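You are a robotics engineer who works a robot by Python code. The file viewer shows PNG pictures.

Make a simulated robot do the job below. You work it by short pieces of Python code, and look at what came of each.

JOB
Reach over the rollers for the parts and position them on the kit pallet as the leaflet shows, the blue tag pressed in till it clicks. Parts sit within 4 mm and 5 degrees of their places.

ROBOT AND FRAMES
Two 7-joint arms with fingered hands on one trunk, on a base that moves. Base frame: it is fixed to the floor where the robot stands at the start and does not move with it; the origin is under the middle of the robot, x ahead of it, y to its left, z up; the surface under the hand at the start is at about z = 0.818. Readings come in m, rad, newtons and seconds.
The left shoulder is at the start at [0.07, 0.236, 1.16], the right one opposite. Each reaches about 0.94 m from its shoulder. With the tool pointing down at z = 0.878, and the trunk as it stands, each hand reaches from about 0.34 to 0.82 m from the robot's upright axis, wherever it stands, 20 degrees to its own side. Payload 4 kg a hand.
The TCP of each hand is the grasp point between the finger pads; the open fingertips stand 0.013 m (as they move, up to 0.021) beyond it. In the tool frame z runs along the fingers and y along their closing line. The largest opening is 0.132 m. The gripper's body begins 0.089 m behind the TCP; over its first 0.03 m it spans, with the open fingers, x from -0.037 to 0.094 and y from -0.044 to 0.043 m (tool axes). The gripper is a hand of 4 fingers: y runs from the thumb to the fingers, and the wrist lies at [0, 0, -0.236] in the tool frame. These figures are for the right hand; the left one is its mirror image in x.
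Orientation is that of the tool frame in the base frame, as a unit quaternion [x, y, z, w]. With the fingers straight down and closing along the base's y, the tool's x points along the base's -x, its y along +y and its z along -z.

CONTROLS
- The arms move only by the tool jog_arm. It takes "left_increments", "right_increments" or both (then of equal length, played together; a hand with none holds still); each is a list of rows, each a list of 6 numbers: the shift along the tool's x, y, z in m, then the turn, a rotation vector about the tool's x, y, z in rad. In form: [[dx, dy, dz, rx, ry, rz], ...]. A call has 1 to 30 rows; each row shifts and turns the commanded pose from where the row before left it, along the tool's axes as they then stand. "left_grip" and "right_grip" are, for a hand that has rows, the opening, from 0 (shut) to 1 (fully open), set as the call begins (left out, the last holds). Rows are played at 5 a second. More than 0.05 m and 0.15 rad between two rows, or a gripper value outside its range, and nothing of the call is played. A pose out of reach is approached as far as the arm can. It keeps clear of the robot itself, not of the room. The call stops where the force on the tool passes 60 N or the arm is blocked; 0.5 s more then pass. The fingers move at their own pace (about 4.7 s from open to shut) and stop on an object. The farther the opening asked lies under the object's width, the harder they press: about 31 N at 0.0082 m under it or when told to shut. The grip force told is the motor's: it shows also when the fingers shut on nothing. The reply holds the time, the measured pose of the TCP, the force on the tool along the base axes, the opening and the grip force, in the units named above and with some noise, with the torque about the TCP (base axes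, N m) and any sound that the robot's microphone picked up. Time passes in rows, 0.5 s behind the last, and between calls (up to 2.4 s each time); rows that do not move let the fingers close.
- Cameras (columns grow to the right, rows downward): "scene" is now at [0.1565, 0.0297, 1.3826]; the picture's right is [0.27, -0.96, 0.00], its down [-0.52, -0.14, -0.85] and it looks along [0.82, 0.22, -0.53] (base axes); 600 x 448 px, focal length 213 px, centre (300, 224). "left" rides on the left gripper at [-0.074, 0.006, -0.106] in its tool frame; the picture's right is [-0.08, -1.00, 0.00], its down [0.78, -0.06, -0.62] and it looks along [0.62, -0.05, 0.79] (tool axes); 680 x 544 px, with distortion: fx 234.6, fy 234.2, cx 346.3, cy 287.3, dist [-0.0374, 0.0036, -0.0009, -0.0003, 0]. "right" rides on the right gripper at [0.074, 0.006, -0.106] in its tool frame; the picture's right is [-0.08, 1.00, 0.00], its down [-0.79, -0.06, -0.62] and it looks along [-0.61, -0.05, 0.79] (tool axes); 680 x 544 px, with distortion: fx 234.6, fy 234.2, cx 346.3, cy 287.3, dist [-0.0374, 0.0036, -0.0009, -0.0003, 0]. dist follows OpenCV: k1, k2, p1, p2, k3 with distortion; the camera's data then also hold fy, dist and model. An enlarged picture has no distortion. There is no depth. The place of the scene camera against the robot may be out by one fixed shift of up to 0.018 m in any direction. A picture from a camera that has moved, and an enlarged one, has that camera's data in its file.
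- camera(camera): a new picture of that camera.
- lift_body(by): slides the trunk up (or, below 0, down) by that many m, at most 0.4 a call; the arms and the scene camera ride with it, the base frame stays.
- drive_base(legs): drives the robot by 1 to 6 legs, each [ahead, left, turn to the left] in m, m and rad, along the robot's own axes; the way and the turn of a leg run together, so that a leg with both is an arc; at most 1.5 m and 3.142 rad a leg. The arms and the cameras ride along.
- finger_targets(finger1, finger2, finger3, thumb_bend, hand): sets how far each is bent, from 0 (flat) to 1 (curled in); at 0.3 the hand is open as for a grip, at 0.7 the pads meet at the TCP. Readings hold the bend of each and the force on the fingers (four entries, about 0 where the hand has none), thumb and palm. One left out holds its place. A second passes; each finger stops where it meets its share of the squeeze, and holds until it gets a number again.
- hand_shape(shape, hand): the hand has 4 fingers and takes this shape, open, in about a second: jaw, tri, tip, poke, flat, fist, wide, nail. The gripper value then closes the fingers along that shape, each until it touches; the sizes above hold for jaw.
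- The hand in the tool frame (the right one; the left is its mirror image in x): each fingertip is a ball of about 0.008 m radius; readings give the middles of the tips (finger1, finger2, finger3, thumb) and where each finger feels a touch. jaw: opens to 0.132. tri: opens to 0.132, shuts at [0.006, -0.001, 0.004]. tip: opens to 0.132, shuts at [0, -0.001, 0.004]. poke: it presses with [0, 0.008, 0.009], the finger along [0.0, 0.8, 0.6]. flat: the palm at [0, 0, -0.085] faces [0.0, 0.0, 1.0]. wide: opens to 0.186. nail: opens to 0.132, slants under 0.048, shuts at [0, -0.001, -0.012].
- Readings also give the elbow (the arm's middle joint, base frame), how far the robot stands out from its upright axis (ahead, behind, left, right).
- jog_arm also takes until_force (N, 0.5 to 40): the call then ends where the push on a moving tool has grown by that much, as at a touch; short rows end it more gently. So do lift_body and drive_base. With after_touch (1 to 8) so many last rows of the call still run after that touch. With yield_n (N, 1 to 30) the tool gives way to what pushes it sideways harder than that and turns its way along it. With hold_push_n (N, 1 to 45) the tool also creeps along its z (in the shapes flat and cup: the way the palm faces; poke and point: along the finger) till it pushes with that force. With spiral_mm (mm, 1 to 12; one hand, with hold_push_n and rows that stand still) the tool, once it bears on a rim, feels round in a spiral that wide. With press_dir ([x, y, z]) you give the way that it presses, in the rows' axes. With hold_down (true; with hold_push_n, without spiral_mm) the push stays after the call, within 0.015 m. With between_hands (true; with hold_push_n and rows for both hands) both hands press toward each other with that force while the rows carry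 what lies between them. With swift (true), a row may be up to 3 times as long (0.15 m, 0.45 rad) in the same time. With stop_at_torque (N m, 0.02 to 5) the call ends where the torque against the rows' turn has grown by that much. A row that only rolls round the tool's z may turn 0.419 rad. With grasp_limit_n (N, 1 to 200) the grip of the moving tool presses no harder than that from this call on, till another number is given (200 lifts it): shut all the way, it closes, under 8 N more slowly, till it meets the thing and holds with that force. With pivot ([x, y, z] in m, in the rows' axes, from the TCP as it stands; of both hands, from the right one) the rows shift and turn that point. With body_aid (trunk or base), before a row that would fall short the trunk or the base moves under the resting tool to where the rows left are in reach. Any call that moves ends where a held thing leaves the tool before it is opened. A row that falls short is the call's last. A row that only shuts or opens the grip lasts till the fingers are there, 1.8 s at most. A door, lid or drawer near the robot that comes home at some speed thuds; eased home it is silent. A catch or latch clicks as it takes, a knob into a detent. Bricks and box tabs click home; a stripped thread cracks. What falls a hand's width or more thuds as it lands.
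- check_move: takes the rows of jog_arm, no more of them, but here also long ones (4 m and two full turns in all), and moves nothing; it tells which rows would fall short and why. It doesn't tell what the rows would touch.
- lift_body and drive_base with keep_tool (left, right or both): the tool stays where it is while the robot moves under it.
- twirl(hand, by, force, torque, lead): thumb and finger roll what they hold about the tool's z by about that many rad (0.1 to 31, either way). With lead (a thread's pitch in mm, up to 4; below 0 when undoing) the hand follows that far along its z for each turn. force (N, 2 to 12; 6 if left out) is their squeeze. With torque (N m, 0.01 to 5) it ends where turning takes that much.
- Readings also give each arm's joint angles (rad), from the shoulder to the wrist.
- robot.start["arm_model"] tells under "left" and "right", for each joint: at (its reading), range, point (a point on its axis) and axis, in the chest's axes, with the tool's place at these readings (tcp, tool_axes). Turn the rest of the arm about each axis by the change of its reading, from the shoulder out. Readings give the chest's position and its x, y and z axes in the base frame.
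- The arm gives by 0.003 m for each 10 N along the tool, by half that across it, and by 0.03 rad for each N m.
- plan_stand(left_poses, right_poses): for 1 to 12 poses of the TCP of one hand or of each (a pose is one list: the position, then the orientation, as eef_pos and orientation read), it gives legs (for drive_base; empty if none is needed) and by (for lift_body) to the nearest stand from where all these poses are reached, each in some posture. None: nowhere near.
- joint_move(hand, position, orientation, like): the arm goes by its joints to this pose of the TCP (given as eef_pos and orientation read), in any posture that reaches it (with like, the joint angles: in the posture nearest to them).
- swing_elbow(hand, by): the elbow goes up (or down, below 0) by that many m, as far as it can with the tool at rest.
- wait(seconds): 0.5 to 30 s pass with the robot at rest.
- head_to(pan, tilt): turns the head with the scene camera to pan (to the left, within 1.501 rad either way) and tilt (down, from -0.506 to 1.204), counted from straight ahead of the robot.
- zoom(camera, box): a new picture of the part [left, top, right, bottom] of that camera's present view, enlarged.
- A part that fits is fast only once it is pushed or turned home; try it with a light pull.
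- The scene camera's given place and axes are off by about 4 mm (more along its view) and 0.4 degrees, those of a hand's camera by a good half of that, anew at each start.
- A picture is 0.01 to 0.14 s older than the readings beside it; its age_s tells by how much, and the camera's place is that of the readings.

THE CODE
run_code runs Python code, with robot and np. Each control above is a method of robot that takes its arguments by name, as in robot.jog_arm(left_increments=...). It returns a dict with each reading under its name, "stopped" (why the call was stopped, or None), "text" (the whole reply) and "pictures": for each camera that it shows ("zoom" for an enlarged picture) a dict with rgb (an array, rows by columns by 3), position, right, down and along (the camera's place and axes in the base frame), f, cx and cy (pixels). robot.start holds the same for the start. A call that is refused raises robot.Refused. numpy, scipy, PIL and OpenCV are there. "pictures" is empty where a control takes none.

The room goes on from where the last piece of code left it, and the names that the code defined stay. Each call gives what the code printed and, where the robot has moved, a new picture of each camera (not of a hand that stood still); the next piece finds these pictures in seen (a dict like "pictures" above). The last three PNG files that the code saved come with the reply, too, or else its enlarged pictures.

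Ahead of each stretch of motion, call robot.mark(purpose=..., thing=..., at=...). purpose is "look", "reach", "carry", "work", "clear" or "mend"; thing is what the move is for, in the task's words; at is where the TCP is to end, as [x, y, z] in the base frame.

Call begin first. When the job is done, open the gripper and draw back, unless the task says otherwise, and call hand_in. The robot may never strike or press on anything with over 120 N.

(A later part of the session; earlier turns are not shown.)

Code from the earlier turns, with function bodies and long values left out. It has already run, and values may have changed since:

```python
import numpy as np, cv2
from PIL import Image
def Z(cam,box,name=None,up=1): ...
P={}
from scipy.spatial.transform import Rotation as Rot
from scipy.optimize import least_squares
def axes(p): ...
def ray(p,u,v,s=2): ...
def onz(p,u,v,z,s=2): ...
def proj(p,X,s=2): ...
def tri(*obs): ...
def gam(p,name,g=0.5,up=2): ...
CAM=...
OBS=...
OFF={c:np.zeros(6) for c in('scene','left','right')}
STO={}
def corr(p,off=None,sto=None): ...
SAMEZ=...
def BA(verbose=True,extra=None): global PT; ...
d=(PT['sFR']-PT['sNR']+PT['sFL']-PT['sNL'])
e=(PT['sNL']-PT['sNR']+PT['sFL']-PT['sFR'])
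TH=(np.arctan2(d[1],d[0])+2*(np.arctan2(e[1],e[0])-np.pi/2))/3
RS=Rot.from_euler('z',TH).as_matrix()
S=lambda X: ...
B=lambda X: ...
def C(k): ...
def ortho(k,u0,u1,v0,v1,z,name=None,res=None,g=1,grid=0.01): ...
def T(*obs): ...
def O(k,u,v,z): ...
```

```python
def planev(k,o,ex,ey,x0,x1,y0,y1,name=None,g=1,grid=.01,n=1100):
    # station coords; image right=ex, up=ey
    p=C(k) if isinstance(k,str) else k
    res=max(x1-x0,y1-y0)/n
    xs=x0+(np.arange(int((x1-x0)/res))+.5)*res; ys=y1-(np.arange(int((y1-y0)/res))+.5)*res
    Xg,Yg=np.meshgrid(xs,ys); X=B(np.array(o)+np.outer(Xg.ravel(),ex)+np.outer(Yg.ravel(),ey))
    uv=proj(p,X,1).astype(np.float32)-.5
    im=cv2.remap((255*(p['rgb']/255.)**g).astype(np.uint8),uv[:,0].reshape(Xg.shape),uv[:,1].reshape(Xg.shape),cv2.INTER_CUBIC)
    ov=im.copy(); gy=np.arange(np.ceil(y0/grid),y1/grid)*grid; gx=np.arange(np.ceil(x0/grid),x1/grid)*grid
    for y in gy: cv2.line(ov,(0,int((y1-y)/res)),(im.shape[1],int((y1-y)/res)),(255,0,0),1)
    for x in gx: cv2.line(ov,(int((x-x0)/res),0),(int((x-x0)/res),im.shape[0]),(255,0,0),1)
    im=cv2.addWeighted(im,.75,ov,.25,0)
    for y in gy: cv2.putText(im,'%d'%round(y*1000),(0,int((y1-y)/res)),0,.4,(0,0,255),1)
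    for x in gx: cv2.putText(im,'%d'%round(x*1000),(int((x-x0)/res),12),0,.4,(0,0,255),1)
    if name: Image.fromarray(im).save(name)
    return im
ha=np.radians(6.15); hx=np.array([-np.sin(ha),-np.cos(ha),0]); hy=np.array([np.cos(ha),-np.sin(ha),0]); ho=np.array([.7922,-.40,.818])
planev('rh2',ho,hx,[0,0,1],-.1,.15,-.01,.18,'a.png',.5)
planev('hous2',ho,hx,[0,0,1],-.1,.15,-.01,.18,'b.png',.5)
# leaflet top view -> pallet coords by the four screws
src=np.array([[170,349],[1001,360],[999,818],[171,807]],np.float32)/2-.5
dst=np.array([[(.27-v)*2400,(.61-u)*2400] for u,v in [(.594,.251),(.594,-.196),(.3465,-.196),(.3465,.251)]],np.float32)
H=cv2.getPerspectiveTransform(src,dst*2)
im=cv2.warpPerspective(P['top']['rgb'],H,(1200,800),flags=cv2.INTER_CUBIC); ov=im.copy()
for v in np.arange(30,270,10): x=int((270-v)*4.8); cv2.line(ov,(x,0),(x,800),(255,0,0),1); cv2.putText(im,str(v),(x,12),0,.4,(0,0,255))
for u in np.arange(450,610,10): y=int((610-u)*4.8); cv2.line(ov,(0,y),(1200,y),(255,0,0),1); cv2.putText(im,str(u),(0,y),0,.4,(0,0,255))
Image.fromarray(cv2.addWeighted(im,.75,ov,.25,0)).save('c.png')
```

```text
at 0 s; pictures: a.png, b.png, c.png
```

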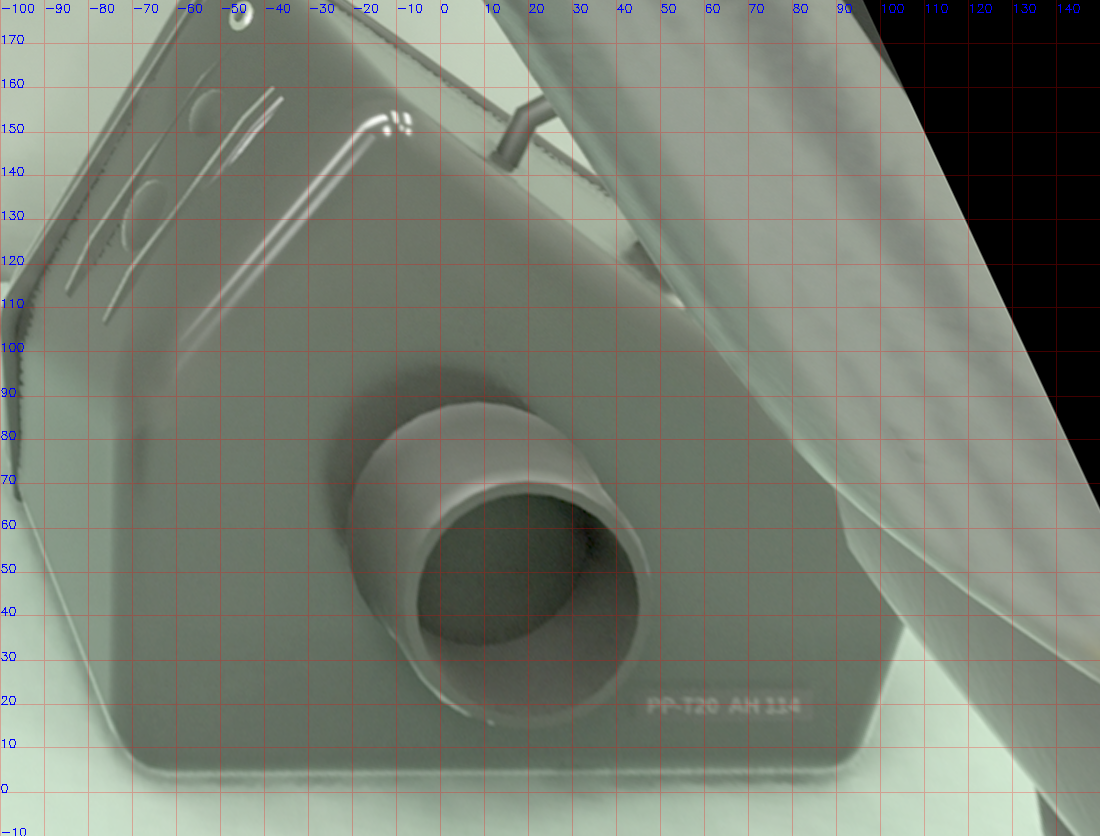

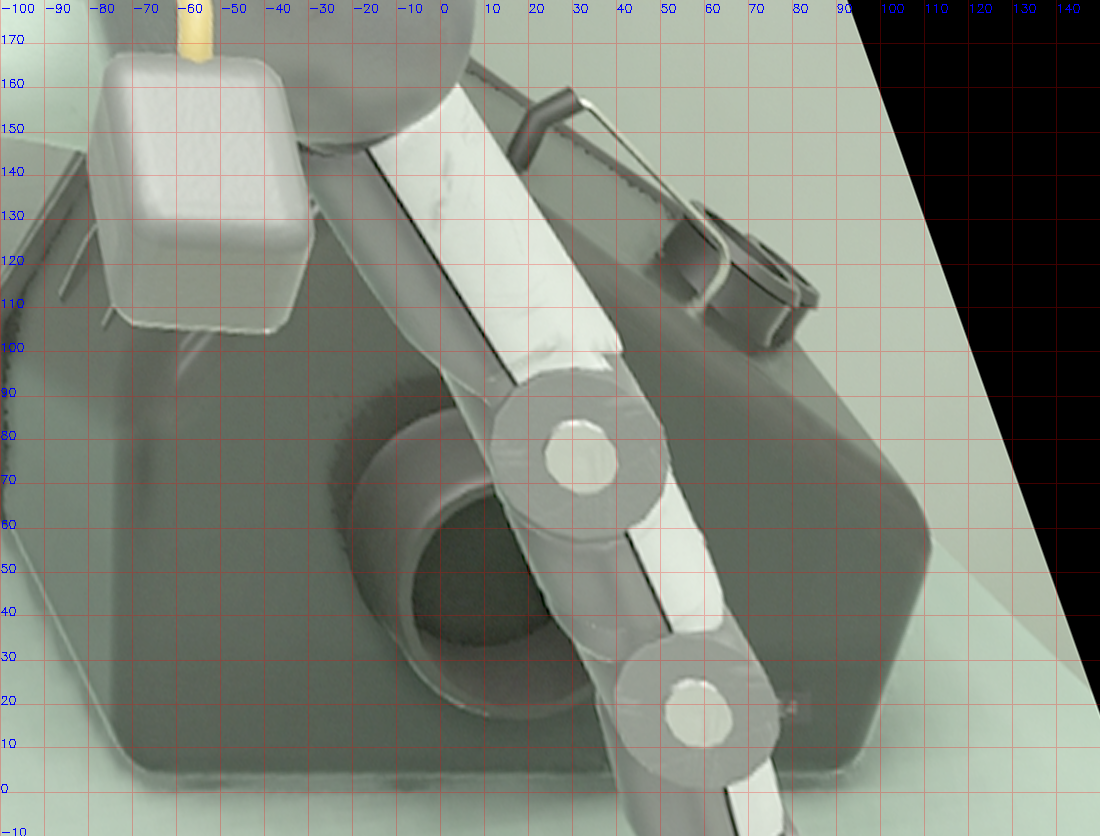

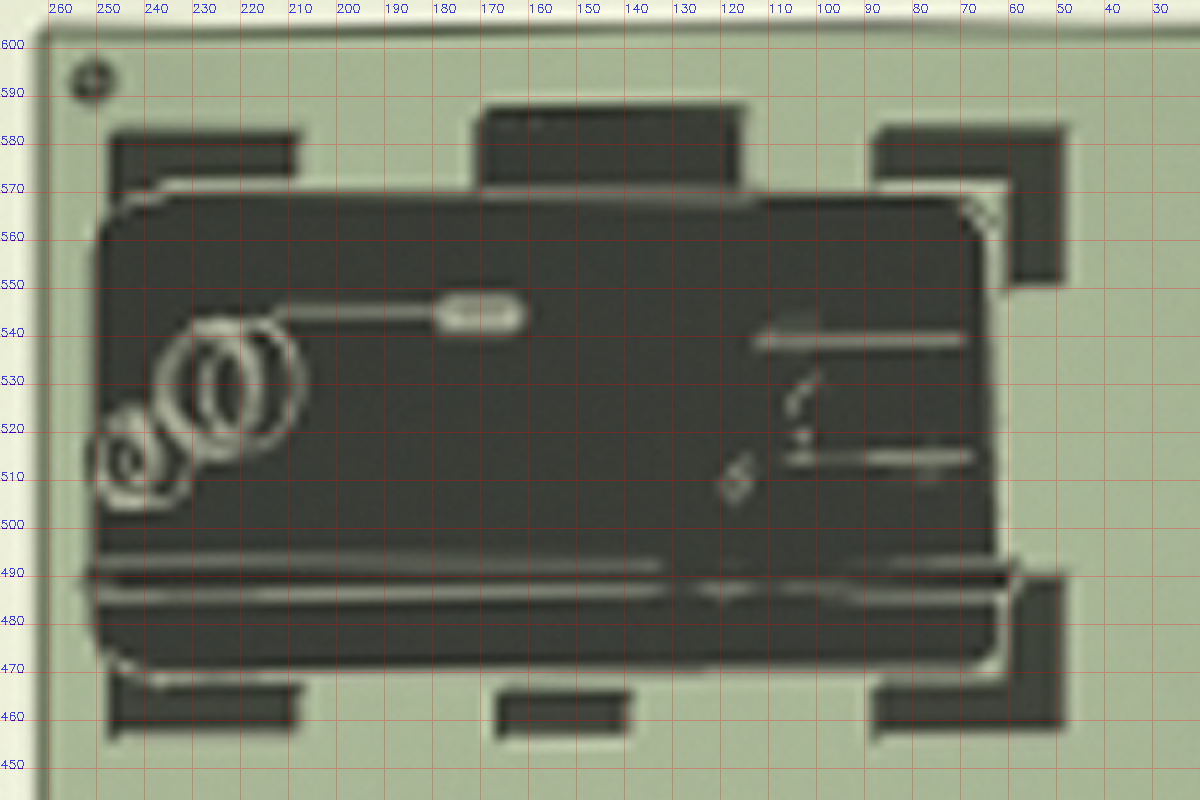

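```python
def tool(r,h): return np.array(r[h+'_eef_pos']),Rot.from_quat(r[h+'_orientation'])
p0,R0=tool(robot.start,'right')
for n,a,b in [('th1',(841,432),(203,334)),('th2',(868,559),(208,287)),('f1',(255,395),(535,270)),('f2',(179,503),(514,227))]:
    X,e=tri((C('hous'),*a),(C('r0'),2*b[0],2*b[1])); print(n,R0.inv().apply(X-p0),e)
RD=Rot.from_quat([0,1,0,0])
def ori(yaw_deg,tilt=None):
    # yaw in station frame: 0 => tool y along +V
    R=Rot.from_euler('z',TH+np.radians(yaw_deg))*RD
    if tilt is not None: R=Rot.from_rotvec(B(np.radians(tilt)))*R
    return R
def pose(X,R): return list(map(float,B(X)))+list(map(float,R.as_quat()))
for h in('right','left'):
  for nm,X in [('hous',[.842,-.41,.925]),('pl2',[.915,-.12,.835])]:
    for y in (84,-96):
        r=robot.plan_stand(**{h+'_poses':[pose(X,ori(y))]}); print(h,nm,y,r['text'])
Z('left',[340,240,680,544],'a.png',2)
Z('right',[0,0,360,300],'b.png',2)
Z('scene',[0,280,600,448],'c.png',2)
```

```text
th1 [ 0.0107 -0.0559 -0.0466] [0.4334 0.4334]
th2 [ 0.01   -0.0698 -0.015 ] [0.0531 0.0531]
f1 [ 0.0327  0.0595 -0.0481] [0.3762 0.3762]
f2 [ 0.0322  0.0708 -0.0166] [0.4807 0.4807]
right hous 84 legs: [[0.3, -0.075, 0.0]]
by: 0.0
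right hous -96 legs: [[0.3, -0.075, 0.0]]
by: 0.0
right pl2 84 legs: [[0.225, 0.075, 0.0], [0.0, 0.0, 0.524]]
by: 0.0
right pl2 -96 legs: [[0.225, 0.075, 0.0], [0.0, 0.0, 0.524]]
by: 0.0
left hous 84 legs: [[0.225, -0.15, 0.0], [0.0, 0.0, -0.524]]
by: 0.0
left hous -96 legs: [[0.225, -0.15, 0.0], [0.0, 0.0, -0.524]]
by: 0.0
left pl2 84 legs: [[0.3, -0.075, 0.0]]
by: 0.0
left pl2 -96 legs: [[0.3, -0.075, 0.0]]
by: 0.0
at 0 s; pictures: scene, a.png, b.png, c.png
```

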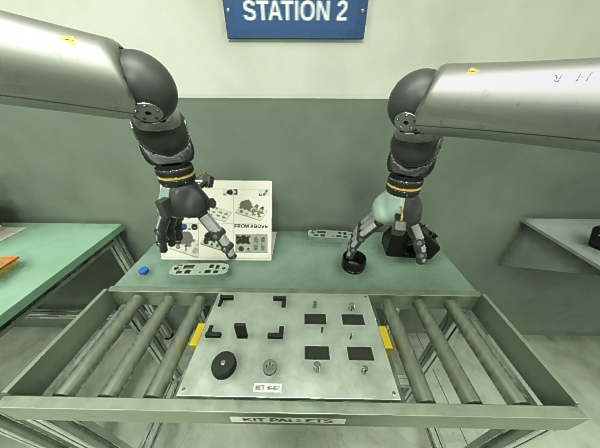

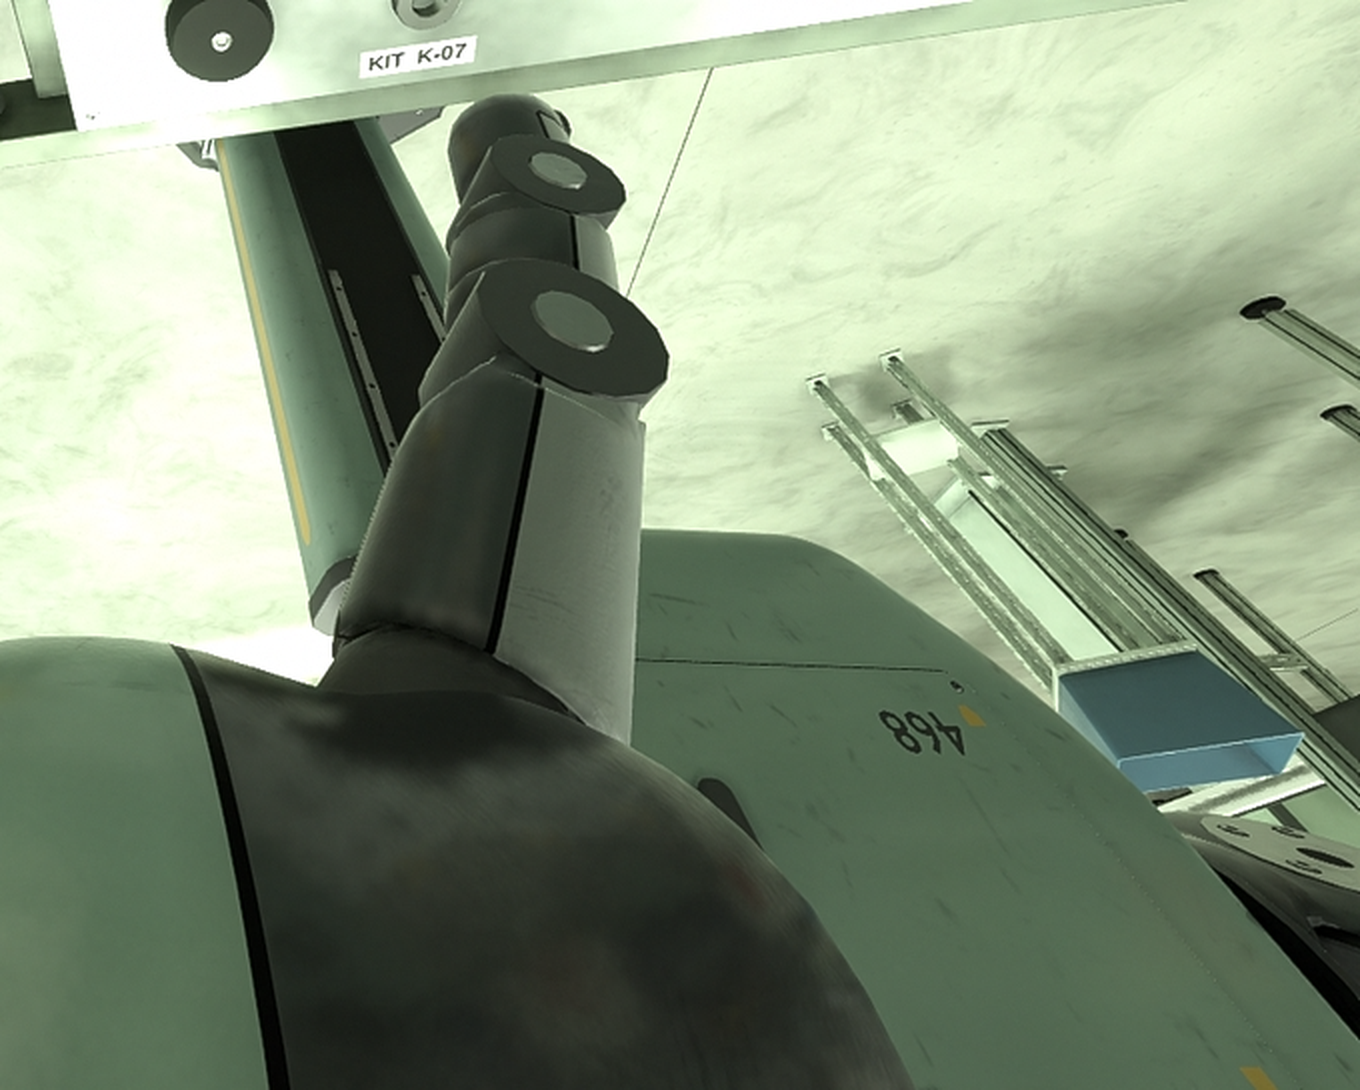

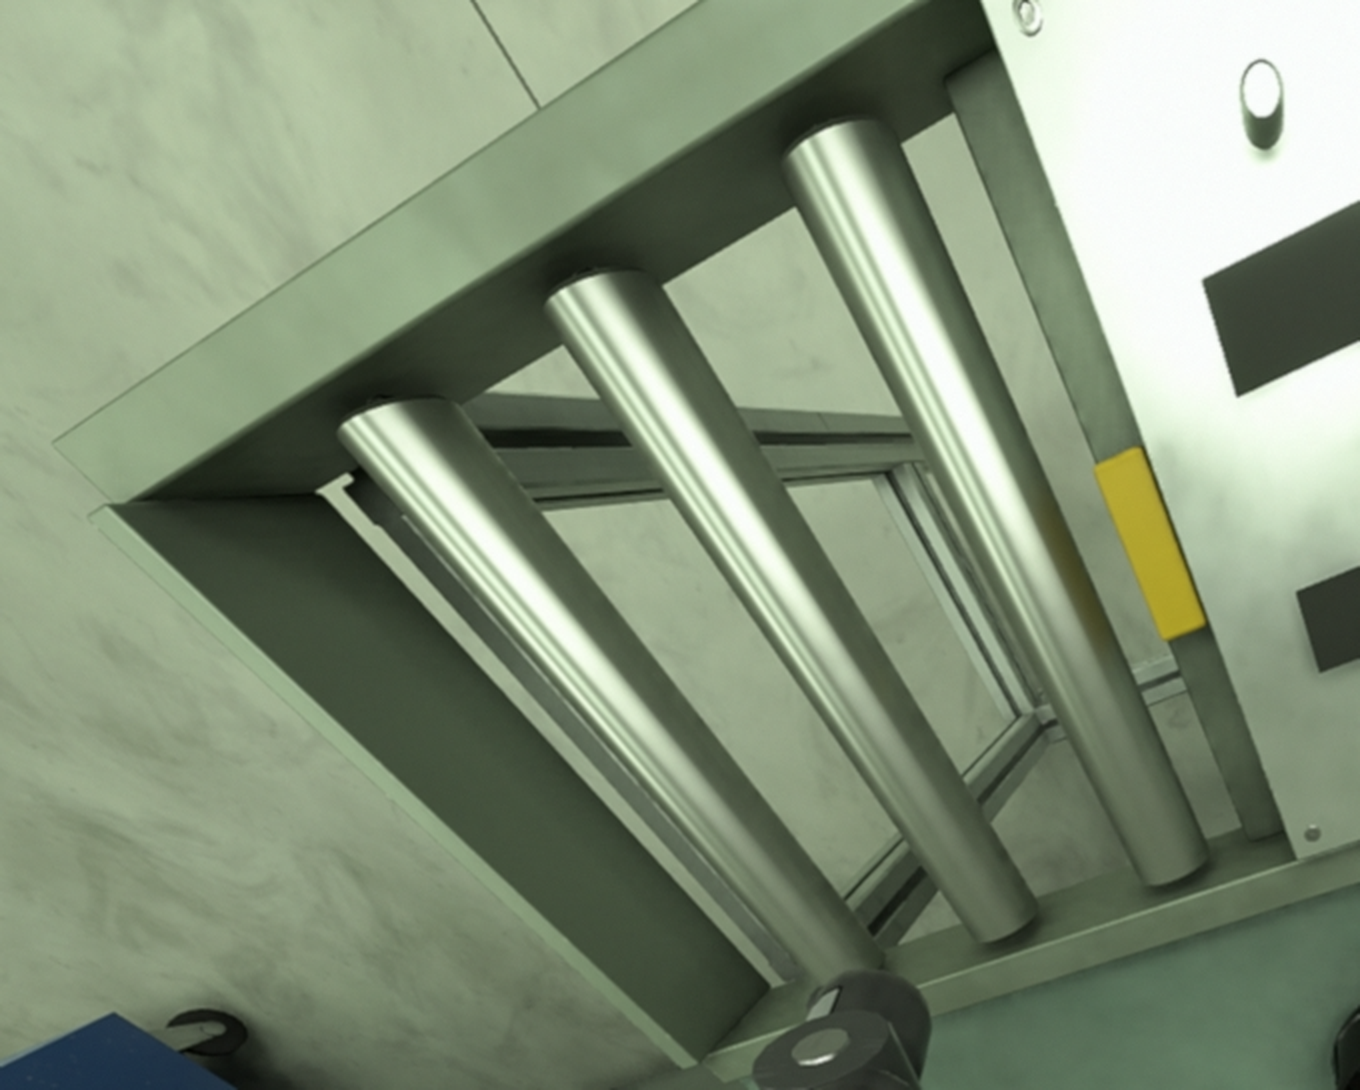

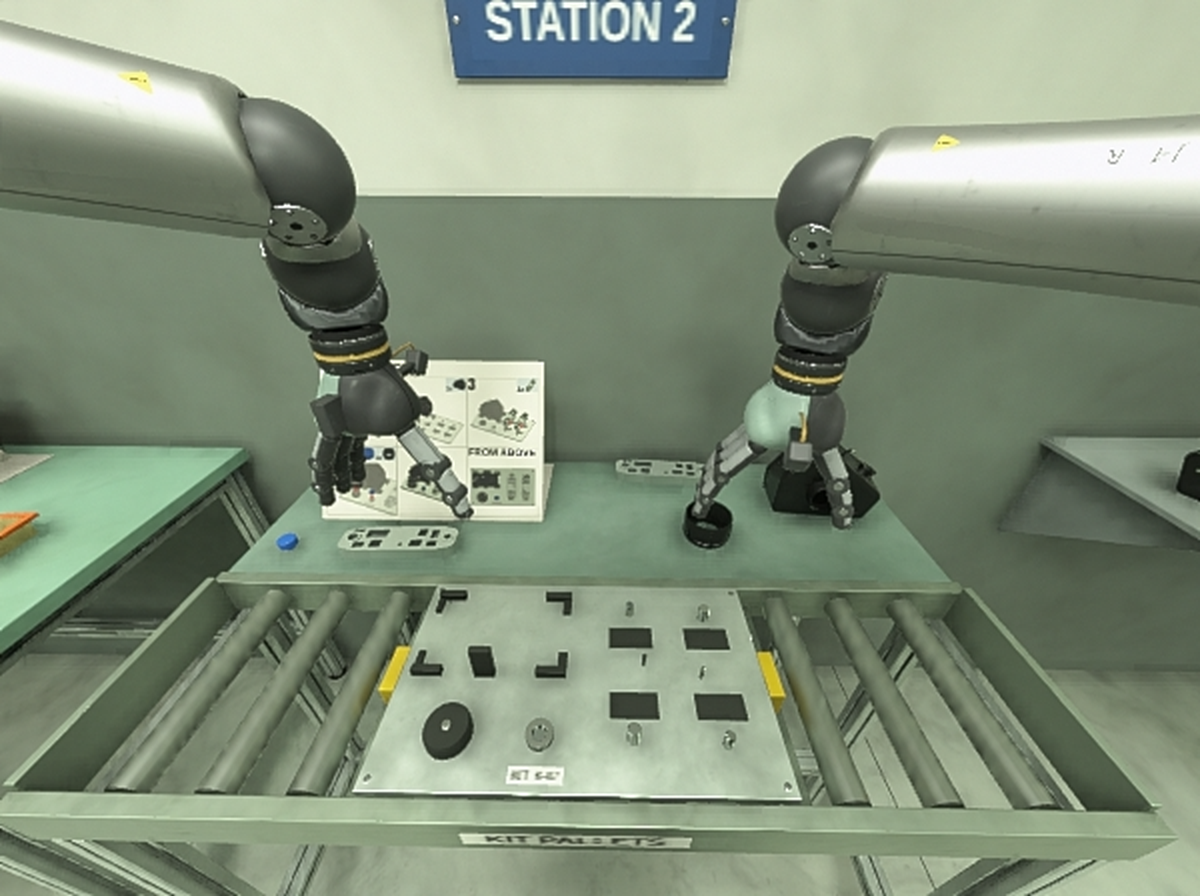

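```python
AM=robot.start['arm_model']
def FK(h,q,pts=False):
    m=AM[h]; R=np.eye(3); t=np.zeros(3); L=[]
    for i in range(7):
        a=np.array(m['axis'][i]); a=a/np.linalg.norm(a); p=np.array(m['point'][i])
        L.append((R@p+t,R@a))
        Ri=Rot.from_rotvec(a*(q[i]-m['at'][i])).as_matrix()
        t=R@(p-Ri@p)+t; R=R@Ri
    X=R@np.array(m['tcp'])+t; A=R@np.array(m['tool_axes']).T
    return (X,A,L) if pts else (X,A)
def rows_from(p,R,W):
    rows=[]
    for p2,R2 in W:
        rows.append(list(map(float,np.r_[R.inv().apply(p2-p),(R.inv()*R2).as_rotvec()]))); p,R=p2,R2
    return rows
LAST=robot.start
def chk(h,W,stand=None):
    # W: list of (station xyz, yaw or Rot); stand: (U,V,heading deg) hypothetical
    p,R=tool(LAST,h); WW=[(B(X),y if isinstance(y,Rot) else ori(y)) for X,y in W]
    if stand is not None:
        x,y,a=LAST['robot x, y, heading']; D=Rot.from_euler('z',a-(TH+np.radians(stand[2])))
        WW=[(D.apply(X-B([stand[0],stand[1],0]))+[x,y,0],D*r) for X,r in WW]
    return robot.check_move(**{h+'_increments':rows_from(p,R,WW)})
W=[([.78,-.36,1.04],-80),([.842,-.41,1.02],-96),([.842,-.41,.943],-96),([.83,-.40,1.03],-96),([.65,-.15,1.04],0),([.52,.14,1.03],90),([.52,.14,.959],90),([.52,.14,1.04],90),([.915,-.12,.93],88),([.915,-.12,.835],88),([.9,-.12,.93],88),([.468,-.143,.93],0),([.468,-.143,.855],0)]
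import time
for st in [(.10,-.10,30),(.14,-.12,30),(.12,-.15,40),(.2,-.1,15)]:
    t=time.time(); r=chk('right',W,st); print(st,time.time()-t,r['text'])
print(r.keys())
for x in (.05,.1,.15):
    o,d=ray(C('l0'),2*520,2*398); print(o+d*(x-o[0])/d[0])
o,d=ray(C('l0'),2*410,2*320); print(o+d*(0-o[1])/d[1])
o,d=ray(C('l0'),2*527,2*465); print(o+d*(0-o[1])/d[1])
```

```text
(0.1, -0.1, 30) 0.7599656581878662 right hand would fall short: row 1, 2, 3, 4, 5, 9, 12, 13 (row 1: joint 3, 5 at its end (1 is at the shoulder); short by 0.142 m and 0.506 rad; the last pose is in reach with the trunk moved by 0.1 m; with body_aid the robot looks for a place from which the rows are in reach)
right fingertips at the last pose, as now bent (base frame): [[0.313, -0.146, 0.851], [0.333, -0.157, 0.851], [0.353, -0.169, 0.851], [0.26, -0.287, 0.852]]
(0.14, -0.12, 30) 1.2344050407409668 right hand would fall short: row 1, 2, 3, 4, 5, 12, 13 (row 1: joint 3, 5 at its end (1 is at the shoulder); short by 0.122 m and 0.454 rad; the last pose is in reach with the trunk moved by 0.15 m; with body_aid the robot looks for a place from which the rows are in reach)
right fingertips at the last pose, as now bent (base frame): [[0.289, -0.109, 0.851], [0.309, -0.12, 0.851], [0.329, -0.132, 0.851], [0.235, -0.25, 0.851]]
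(0.12, -0.15, 40) 1.4451262950897217 right hand would fall short: row 1, 2, 3, 4, 5, 12, 13 (row 1: joint 3, 5 at its end (1 is at the shoulder); short by 0.207 m and 0.75 rad; the last pose is in reach with the trunk moved by 0.15 m; with body_aid the robot looks for a place from which the rows are in reach)
right fingertips at the last pose, as now bent (base frame): [[0.3, -0.147, 0.851], [0.318, -0.162, 0.851], [0.336, -0.177, 0.851], [0.223, -0.277, 0.851]]
(0.2, -0.1, 15) 3.021752119064331 right hand would fall short: row 12, 13 (row 12: joint 4 at its end (1 is at the shoulder); short by 0.077 m and 0.279 rad; the last pose is in reach with the trunk moved by 0.1 m; with body_aid the robot looks for a place from which the rows are in reach)
right fingertips at the last pose, as now bent (base frame): [[0.243, -0.034, 0.851], [0.266, -0.04, 0.851], [0.288, -0.046, 0.851], [0.228, -0.184, 0.852]]
dict_keys(['stopped', 'text', 'right hand would fall short', 'right fingertips at the last pose, as now bent (base frame)', 'pictures'])
[ 0.05   -0.0665  0.9515]
[ 0.1    -0.0216  0.9774]
[0.15   0.0232 1.0033]
[-0.2351  0.      0.4459]
[0.0586 0.     1.0777]
at 0 s; pictures: scene
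```

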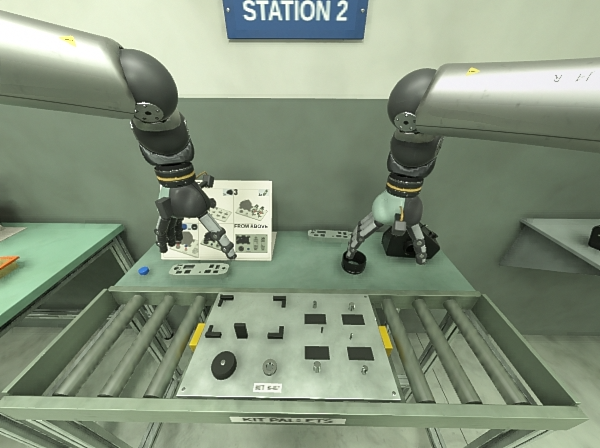

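```python
def IK(h,X,A,q0,n=60,k=0.15):
    lo,hi=np.array(AM[h]['range']).T; mid=(lo+hi)/2; hw=(hi-lo)/2; q=np.array(q0,float)
    for it in range(n):
        x,a,L=FK(h,q,True)
        e=np.r_[X-x,0.3*Rot.from_matrix(A@a.T).as_rotvec()]
        J=np.array([np.r_[np.cross(w,x-p),0.3*w] for p,w in L]).T
        s=(q-mid)/hw; g=-np.sign(s)*np.abs(s)**5
        Ji=J.T@np.linalg.inv(J@J.T+1e-4*np.eye(6))
        dq=Ji@e+(k if it<n-8 else 0)*(np.eye(7)-Ji@J)@g
        dq*=min(1,.3/np.abs(dq).max()); q=np.clip(q+dq,lo,hi)
    x,a=FK(h,q); err=np.linalg.norm(X-x)+.3*np.linalg.norm(Rot.from_matrix(A@a.T).as_rotvec())
    return q,err,np.minimum(q-lo,hi-q)
t=time.time()
for dz in (-.42,-.32,-.2):
    print('dz',dz,' y:',np.arange(.3,-.61,-.1).round(1))
    for x in (.75,.7,.65,.55,.45,.35,.3,.25,.2):
        s=''
        for y in np.arange(.3,-.61,-.1):
            yaw=np.arctan2(y+.236,x-.07)+.8
            q,err,m=IK('right',np.array([x,y,dz]),(Rot.from_euler('z',yaw)*RD).as_matrix(),AM['right']['at'],40)
            s+='     --     ' if err>.002 else ' %.2f/%d/%4d'%(m[:6].min(),m[:6].argmin()+1,np.degrees(yaw+q[6]))
        print('%.2f'%x,s)
print(time.time()-t)
```

```text
dz -0.42  y: [ 0.3  0.2  0.1 -0.  -0.1 -0.2 -0.3 -0.4 -0.5 -0.6]
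0.75      --          --          --          --          --          --          --          --          --          --     
0.70      --          --          --          --          --      0.27/3/  33 0.24/3/  25     --          --          --     
0.65      --          --          --      0.15/2/  52 0.26/5/  47 0.26/5/  40 0.25/5/  30 0.24/5/  15 0.20/3/   8     --     
0.55      --          --      0.15/2/  70 0.29/5/  71 0.30/5/  66 0.28/5/  56 0.26/5/  44 0.25/5/  29 0.24/5/  13 0.23/5/  -5
0.45      --          --      0.26/2/  90 0.32/5/  89 0.30/5/  81 0.27/5/  69 0.23/5/  53 0.22/5/  36 0.22/5/  19 0.22/5/   1
0.35      --          --      0.24/2/ 108 0.32/5/ 106 0.29/5/  98 0.23/4/  82 0.20/5/  61 0.20/5/  40 0.23/5/  20 0.24/5/   2
0.30      --          --      0.20/2/ 117 0.32/5/ 116 0.18/4/ 107 0.09/4/  90 0.11/4/  65 0.21/5/  40 0.27/5/  19 0.28/5/   1
0.25      --          --      0.13/2/ 126 0.27/4/ 126 0.07/4/ 118     --          --      0.11/4/  38 0.34/4/  17 0.35/5/   0
0.20      --          --      0.05/2/ 134 0.19/4/ 137     --          --          --      0.02/4/  34 0.25/4/  13 0.43/5/  -2
dz -0.32  y: [ 0.3  0.2  0.1 -0.  -0.1 -0.2 -0.3 -0.4 -0.5 -0.6]
0.75      --          --          --          --          --          --          --          --          --          --     
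0.70      --          --          --          --      0.15/3/  46 0.20/5/  33 0.18/5/  23 0.01/3/  18     --          --     
0.65      --          --          --      0.22/2/  56 0.23/5/  52 0.21/5/  45 0.18/5/  34 0.15/5/  19 0.15/5/   1     --     
0.55      --          --      0.18/2/  78 0.29/5/  77 0.27/5/  71 0.23/5/  61 0.18/5/  48 0.13/5/  32 0.10/5/  15 0.08/5/  -4
0.45      --          --      0.27/2/  97 0.33/5/  95 0.29/5/  87 0.22/5/  75 0.14/5/  59 0.06/5/  40 0.00/5/  21     --     
0.35      --          --      0.26/2/ 115 0.36/5/ 113 0.18/4/ 105 0.08/4/  90 0.07/5/  69     --          --          --     
0.30      --          --      0.22/2/ 124 0.24/4/ 123 0.03/4/ 115     --          --          --      0.02/5/  24 0.07/5/   4
0.25      --          --      0.16/2/ 133 0.12/4/ 134     --          --          --          --      0.20/4/  23 0.25/5/   4
0.20      --          --      0.07/2/ 143 0.03/4/ 145     --          --          --          --      0.11/4/  19 0.36/5/   1
dz -0.2  y: [ 0.3  0.2  0.1 -0.  -0.1 -0.2 -0.3 -0.4 -0.5 -0.6]
0.75      --          --          --          --          --          --          --          --          --          --     
0.70      --          --          --          --          --      0.09/3/  35 0.02/3/  24     --          --          --     
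0.65      --          --          --      0.19/2/  59 0.20/5/  53 0.16/5/  44 0.11/5/  32 0.05/5/  16     --          --     
0.55      --          --      0.16/2/  80 0.28/5/  78 0.25/5/  72 0.19/5/  61 0.11/5/  48 0.03/5/  32     --          --     
0.45      --          --      0.29/2/  99 0.33/5/  96 0.27/5/  88 0.18/5/  76 0.06/5/  59     --          --          --     
0.35      --      0.04/2/ 114 0.32/2/ 116 0.34/4/ 114 0.15/4/ 106 0.05/4/  91     --          --          --          --     
0.30      --      0.04/2/ 123 0.31/2/ 126 0.21/4/ 124     --          --          --          --          --          --     
0.25      --      0.02/2/ 131 0.28/2/ 135 0.09/4/ 135     --          --          --          --      0.17/4/  24 0.25/5/   5
0.20      --          --      0.22/2/ 145     --          --          --          --          --      0.08/4/  20 0.21/2/   2
3.960642099380493
at 0 s; pictures: none, as the robot has not moved
```

```python
def marg(h,W,st,lift,q=None):
    q=np.array(AM[h]['at']) if q is None else q; out=[]
    Rr=Rot.from_euler('z',TH+np.radians(st[2]))
    for X,y in W:
        R=y if isinstance(y,Rot) else ori(y)
        x=Rr.inv().apply(B(X)-B([st[0],st[1],1.16+lift]))-[.004,0,0]
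        q,err,m=IK(h,x,(Rr.inv()*R).as_matrix(),q,45)
        out.append('  --  ' if err>.002 else '%.2f/%d'%(m.min(),m.argmin()+1))
    return ' '.join(out)
W1=[([.842,-.41,1.01],-96),([.842,-.41,.943],-96),([.72,-.2,1.03],-20),([.52,.14,1.03],90),([.52,.14,.959],90),([.915,-.12,.93],88),([.915,-.12,.835],88),([.468,-.143,.92],0),([.468,-.143,.85],0)]
for st in [(.22,.02,0),(.2,-.03,8),(.19,-.06,15),(.19,-.08,15),(.16,-.08,20),(.15,-.1,25),(.17,-.12,25)]:
    for l in (.08,.12): print(st,l,marg('right',W1,st,l))
print('ring',O('rh',1065,310,.86),O('spl2',828,585,.86),T(('rh',1065,310),('spl2',828,585)))
W2r=[([.468,-.143,.92],0),([.468,-.143,.85],0),([.73,-.18,.93],0),([.73,-.18,.85],0),([.392,.177,.95],0),([.392,.177,.865],0)]
W2l=[([.70,.358,.93],-88),([.70,.358,.835],-88),([.6,.2,1.03],-40),([.473,-.036,.95],0),([.473,-.036,.85],0),([.692,.556,.92],0),([.692,.556,.835],0),([.39,.072,.95],0),([.39,.072,.85],0)]
for st in [(.07,.07,0),(.09,.06,0),(.08,.04,8),(.09,.02,15)]:
    for l in (.08,.12): print(st,l,marg('right',W2r,st,l),'|',marg('left',W2l,st,l))
```

```text
(0.22, 0.02, 0) 0.08 0.04/5 0.09/5 0.17/5 0.25/2 0.19/2 0.20/5 0.27/5   --     --  
(0.22, 0.02, 0) 0.12 0.07/5 0.13/5 0.18/5 0.21/2 0.17/2 0.22/5 0.21/3   --     --  
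(0.2, -0.03, 8) 0.08 0.02/5 0.07/5 0.14/5 0.25/2 0.21/2 0.18/5 0.23/5   --     --  
(0.2, -0.03, 8) 0.12 0.05/5 0.11/5 0.16/5 0.23/2 0.19/2 0.20/5 0.32/5   --   0.01/4
(0.19, -0.06, 15) 0.08   --   0.04/5 0.11/5 0.30/2 0.26/2 0.17/5 0.21/5   --     --  
(0.19, -0.06, 15) 0.12 0.01/5 0.08/5 0.13/5 0.28/2 0.25/2 0.19/5 0.24/5   --   0.00/4
(0.19, -0.08, 15) 0.08   --   0.05/5 0.13/5 0.24/2 0.21/2 0.18/5 0.21/5   --     --  
(0.19, -0.08, 15) 0.12 0.02/5 0.09/5 0.15/5 0.23/2 0.20/2 0.19/5 0.25/5   --   0.04/4
(0.16, -0.08, 20) 0.08   --   0.02/5 0.08/5 0.36/2 0.34/2 0.16/5 0.22/5   --     --  
(0.16, -0.08, 20) 0.12   --   0.07/5 0.10/5 0.35/2 0.32/2 0.18/5 0.33/5   --   0.04/4
(0.15, -0.1, 25) 0.08   --     --   0.04/5 0.35/5 0.34/5 0.15/5 0.20/5   --     --  
(0.15, -0.1, 25) 0.12   --   0.05/5 0.07/5 0.35/5 0.33/5 0.17/5 0.28/5   --   0.04/4
(0.17, -0.12, 25) 0.08   --     --   0.06/5 0.34/2 0.32/2 0.16/5 0.21/5   --     --  
(0.17, -0.12, 25) 0.12   --   0.04/5 0.09/5 0.33/2 0.31/2 0.18/5 0.23/5   --   0.04/4
ring [ 0.7449 -0.1874  0.86  ] [ 0.7457 -0.1894  0.86  ] (array([ 0.7388, -0.187 ,  0.8664]), array([0.2664, 0.2664]))
(0.07, 0.07, 0) 0.08 0.20/5 0.22/5 0.18/5 0.22/5 0.24/2 0.21/2 |   --     --     --     --     --     --     --     --     --  
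(0.07, 0.07, 0) 0.12 0.21/5 0.24/5 0.19/5 0.23/5 0.22/2 0.21/2 |   --     --     --     --     --     --     --     --     --  
(0.09, 0.06, 0) 0.08 0.16/4 0.22/5 0.19/5 0.23/5 0.20/2 0.16/2 |   --     --     --     --     --   0.02/2   --     --     --  
(0.09, 0.06, 0) 0.12 0.21/4 0.24/5 0.21/5 0.24/5 0.18/2 0.16/2 |   --     --     --     --     --   0.02/2   --     --     --  
(0.08, 0.04, 8) 0.08 0.09/4 0.19/4 0.17/5 0.22/5 0.29/2 0.25/2 |   --     --     --     --     --     --     --     --     --  
(0.08, 0.04, 8) 0.12 0.14/4 0.21/5 0.19/5 0.25/5 0.27/2 0.25/2 |   --     --     --     --     --     --     --     --     --  
(0.09, 0.02, 15) 0.08   --   0.08/4 0.14/5 0.21/5 0.33/5 0.29/5 |   --     --     --     --     --     --     --     --     --  
(0.09, 0.02, 15) 0.12 0.03/4 0.16/4 0.17/5 0.24/5 0.31/5 0.27/5 |   --     --     --     --     --     --     --     --     --
at 0 s; pictures: none, as the robot has not moved
```

```python
for dz in (-.42,-.32):
    print('dz',dz,' y:',np.arange(.7,-.21,-.1).round(1))
    for x in (.7,.65,.6,.55,.45,.35,.3):
        s=''
        for y in np.arange(.7,-.21,-.1):
            yaw=np.arctan2(y-.236,x-.07)+1.2
            q,err,m=IK('left',np.array([x,y,dz]),(Rot.from_euler('z',yaw)*RD).as_matrix(),AM['left']['at'],50)
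            s+='     --     ' if err>.002 else ' %.2f/%d/%4d'%(m[:6].min(),m[:6].argmin()+1,np.degrees(yaw-q[6]))
        print('%.2f'%x,s)
W2l=[([.70,.358,.93],92),([.70,.358,.835],92),([.6,.2,1.03],130),([.473,-.036,.95],182),([.473,-.036,.85],182),([.692,.556,.92],180),([.692,.556,.835],180),([.39,.072,.95],180),([.39,.072,.85],180)]
qm=np.array(AM['right']['at']); qm[6]=0
for st in [(.07,.07,0),(.09,.07,0),(.1,.07,0)]:
    print(st,marg('left',W2l,st,.11),'|',marg('left',W2l,st,.11,qm))
```

```text
dz -0.42  y: [ 0.7  0.6  0.5  0.4  0.3  0.2  0.1  0.  -0.1 -0.2]
0.70      --          --          --          --          --          --          --          --          --          --     
0.65      --          --          --          --          --          --          --          --          --          --     
0.60      --          --          --          --          --          --          --          --          --          --     
0.55      --          --          --          --          --          --          --          --          --          --     
0.45  0.01/1/ 159 0.18/1/ 157 0.21/1/ 145 0.15/1/ 131 0.05/1/ 116     --          --          --          --          --     
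0.35  0.17/5/ 198 0.46/5/ 172 0.54/4/ 153 0.34/4/ 133 0.13/1/ 112     --          --          --          --          --     
0.30  0.51/5/ 187 0.59/5/ 171 0.43/4/ 156 0.22/4/ 136 0.09/4/ 111     --          --          --          --          --     
dz -0.32  y: [ 0.7  0.6  0.5  0.4  0.3  0.2  0.1  0.  -0.1 -0.2]
0.70      --          --          --          --          --          --          --          --          --          --     
0.65      --          --          --          --          --          --          --          --          --          --     
0.60      --          --      0.08/1/ 147 0.04/2/ 138     --          --          --          --          --          --     
0.55      --      0.14/1/ 157 0.21/2/ 147 0.15/2/ 135 0.04/2/ 123     --          --          --          --          --     
0.45  0.32/1/ 172 0.45/2/ 162 0.42/2/ 148 0.33/2/ 131 0.19/2/ 115 0.01/2/ 100     --          --          --          --     
0.35  0.53/5/ 180 0.52/5/ 165 0.43/4/ 149 0.22/4/ 130 0.09/4/ 109 0.07/2/  88     --          --          --          --     
0.30  0.53/5/ 182 0.52/2/ 168 0.30/4/ 151 0.08/4/ 131     --          --          --          --          --          --     
(0.07, 0.07, 0)   --     --     --     --     --     --     --     --     --   | 0.20/5 0.25/5 0.24/5 0.28/2 0.26/2 0.15/5 0.22/5 0.27/4 0.30/5
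(0.09, 0.07, 0)   --     --     --     --     --   0.03/1   --     --     --   | 0.20/5 0.25/5 0.24/5 0.27/2 0.25/2 0.15/5 0.23/5 0.22/4 0.30/5
(0.1, 0.07, 0)   --     --     --     --     --   0.06/1   --     --     --   | 0.20/5 0.26/5 0.24/5 0.27/2 0.25/2 0.15/5 0.23/5 0.19/4 0.30/5
at 0 s; pictures: none, as the robot has not moved
```

```python
ST=0
def shot(key,cam,box=None,name=None,g=1):
    p=robot.zoom(camera=cam,box=[int(b) for b in box])['pictures']['zoom'] if box is not None else robot.camera(camera=cam)['pictures'][cam]
    p=dict(p,cam=cam,st=ST); P[key]=p
    if name: gam(p,name,g)
    return p
shot('stag0','scene',[124,255,164,285]); shot('ltag0','left',[10,45,85,105]); shot('ssock0','scene',[250,352,290,382]); shot('lsock0','left',[415,210,485,266])
def show(r,h=None):
    global LAST,ST
    LAST=r; ST+=1
    print('t',r['time'],'stopped',r['stopped'],[ (k,r[k]) for k in r if k not in robot.start and k!='pictures'])
    for hh in ([h] if h else ['left','right']):
        p,R=tool(r,hh); e=(R*ori(0).inv()); ez=S(R.apply([0,0,1]))
        yv=S(R.apply([0,1,0]))
        print(' ',hh,S(p),'yaw %.2f'%np.degrees(np.arctan2(-yv[0],yv[1])),'z',ez,'F',r[hh+'_ft_force'],'M',r[hh+'_wrist_torque'],'w',r[hh+'_gripper_width'],r[hh+'_gripper_force'],r[hh+'_finger forces'],'q',r[hh+'_joint angles'])
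def leg_to(U,V,hd=0):
    x,y,a=LAST['robot x, y, heading']; th=TH+np.radians(hd)-a
    d=Rot.from_euler('z',-a).apply(B([U,V,0])-[x,y,0])[:2]
    if abs(th)>1e-4: d=np.linalg.solve(np.array([[np.sin(th),np.cos(th)-1],[1-np.cos(th),np.sin(th)]])/th,d)
    return [float(d[0]),float(d[1]),float(th)]
def mark(p,t,X): robot.mark(purpose=p,thing=t,at=[float(a) for a in B(X)])
mark('reach','housing (black part)',[.842,-.41,.943])
show(robot.lift_body(by=0.11))
l=leg_to(.22,.02); print(l)
show(robot.drive_base(legs=[l]))
show(robot.head_to(pan=-0.1,tilt=0.95))
print(LAST['robot x, y, heading'],LAST['chest position'],LAST['stands out'])
```

```text
t 1.9 stopped None []
  left [0.5149 0.222  1.1955] yaw -14.77 z [-0.0019  0.0005 -1.    ] F [-0.1, 0.9, 0.3] M [0.0, -0.04, -0.01] w 0.1317 0.1 [0.0, 0.0, 0.0, 0.0, 0.0, 0.0] q [-0.182, 2.478, 0.377, 1.998, -1.162, 0.817, -2.265]
  right [ 0.5293 -0.1837  1.1749] yaw -14.66 z [-0.0044 -0.0009 -1.    ] F [-0.4, -0.6, 0.2] M [0.0, 0.01, 0.01] w 0.1318 0.0 [0.1, 0.1, 0.0, 0.0, 0.0, 0.0] q [2.243, 0.145, -1.958, 1.37, -1.459, 0.702, 1.133]
[0.2160744015383644, 0.048046598366532425, 0.2548130381293195]
t 4.4 stopped None []
  left [0.666  0.3597 1.1969] yaw -0.64 z [ 0.  0. -1.] F [0.1, -0.1, 0.3] M [0.01, -0.02, 0.03] w 0.1317 0.0 [0.0, 0.1, 0.1, 0.0, 0.0, 0.1] q [-0.178, 2.48, 0.377, 1.998, -1.164, 0.817, -2.265]
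  right [ 0.7773 -0.0308  1.1755] yaw -0.64 z [-0.0042 -0.0014 -1.    ] F [0.3, 0.4, -0.1] M [0.04, 0.02, 0.0] w 0.1318 0.1 [0.1, 0.0, 0.1, 0.0, 0.0, 0.0] q [2.243, 0.145, -1.957, 1.372, -1.459, 0.702, 1.133]
t 5.7 stopped None []
  left [0.6658 0.3595 1.197 ] yaw -0.64 z [ 0.  0. -1.] F [-0.2, -0.7, -0.3] M [0.02, -0.02, 0.0] w 0.1317 0.1 [0.1, 0.1, 0.0, 0.0, 0.0, 0.1] q [-0.18, 2.48, 0.377, 1.998, -1.162, 0.817, -2.267]
  right [ 0.7771 -0.0311  1.1757] yaw -0.64 z [-0.0042 -0.0014 -1.    ] F [-0.5, -0.6, 0.0] M [0.02, 0.03, -0.02] w 0.1318 0.0 [0.0, 0.0, 0.0, 0.0, 0.0, 0.1] q [2.243, 0.143, -1.958, 1.368, -1.459, 0.702, 1.133]
[0.2061, 0.0703, 0.246] [0.2122, 0.0772, 1.2701] [0.612, 0.288, 0.524, 0.332]
at 6 s; pictures: scene, right, left, 039_zoom.png, 040_zoom.png, 041_zoom.png
```

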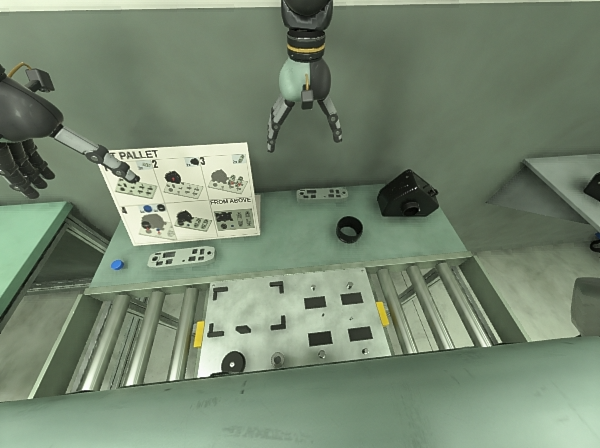

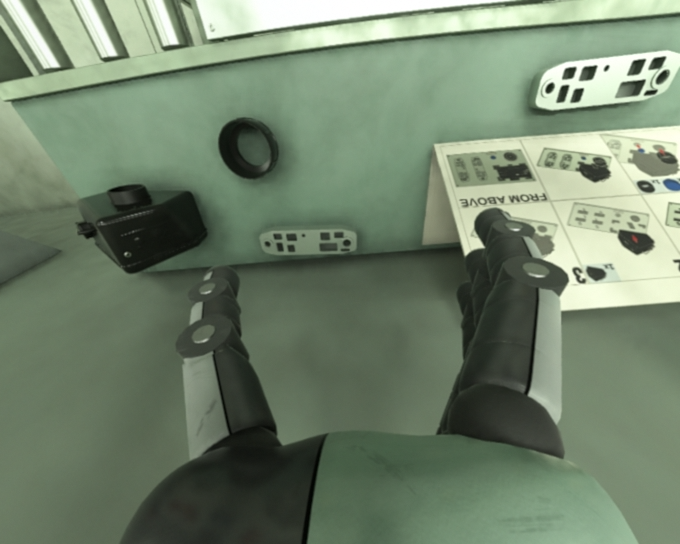

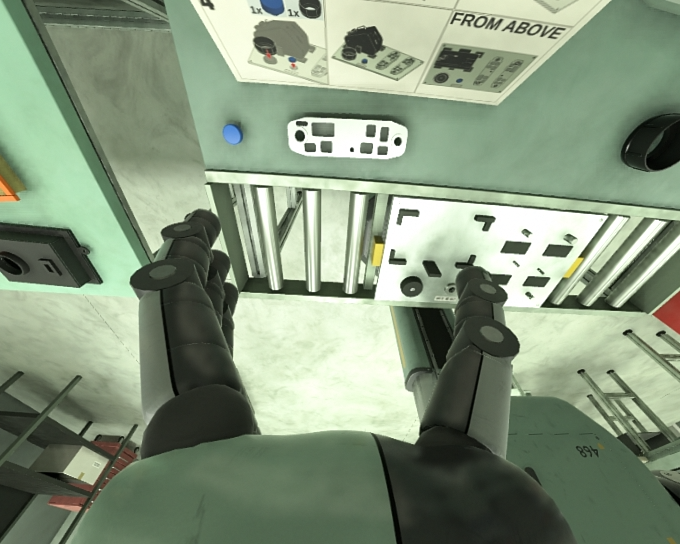

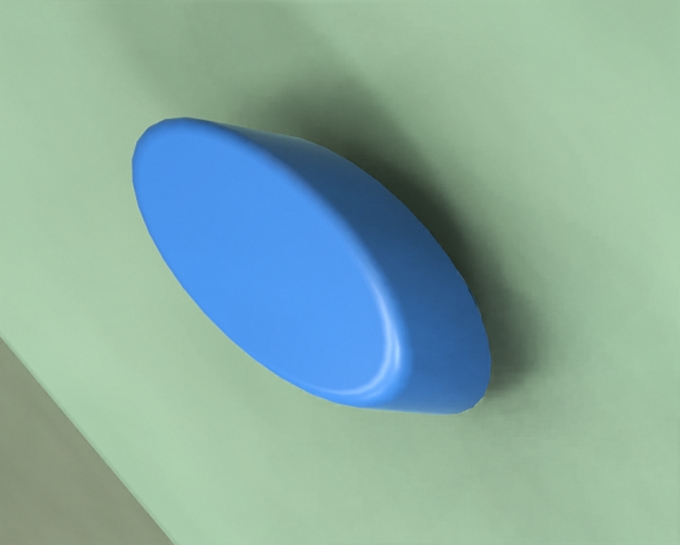

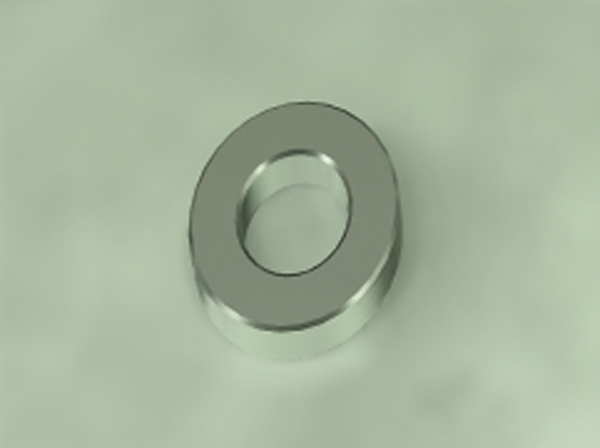

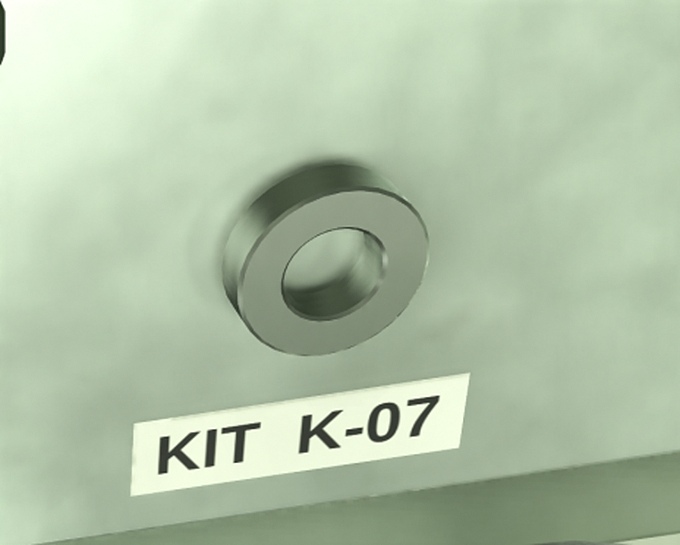

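```python
shot('leaf1','scene',[100,135,265,255],'a.png')
shot('s1h','scene',[368,160,448,226],'b.png',.5)
shot('r1h','right',[68,165,218,285],'c.png',.5)
```

```text
at 6 s; pictures: a.png, b.png, c.png
```

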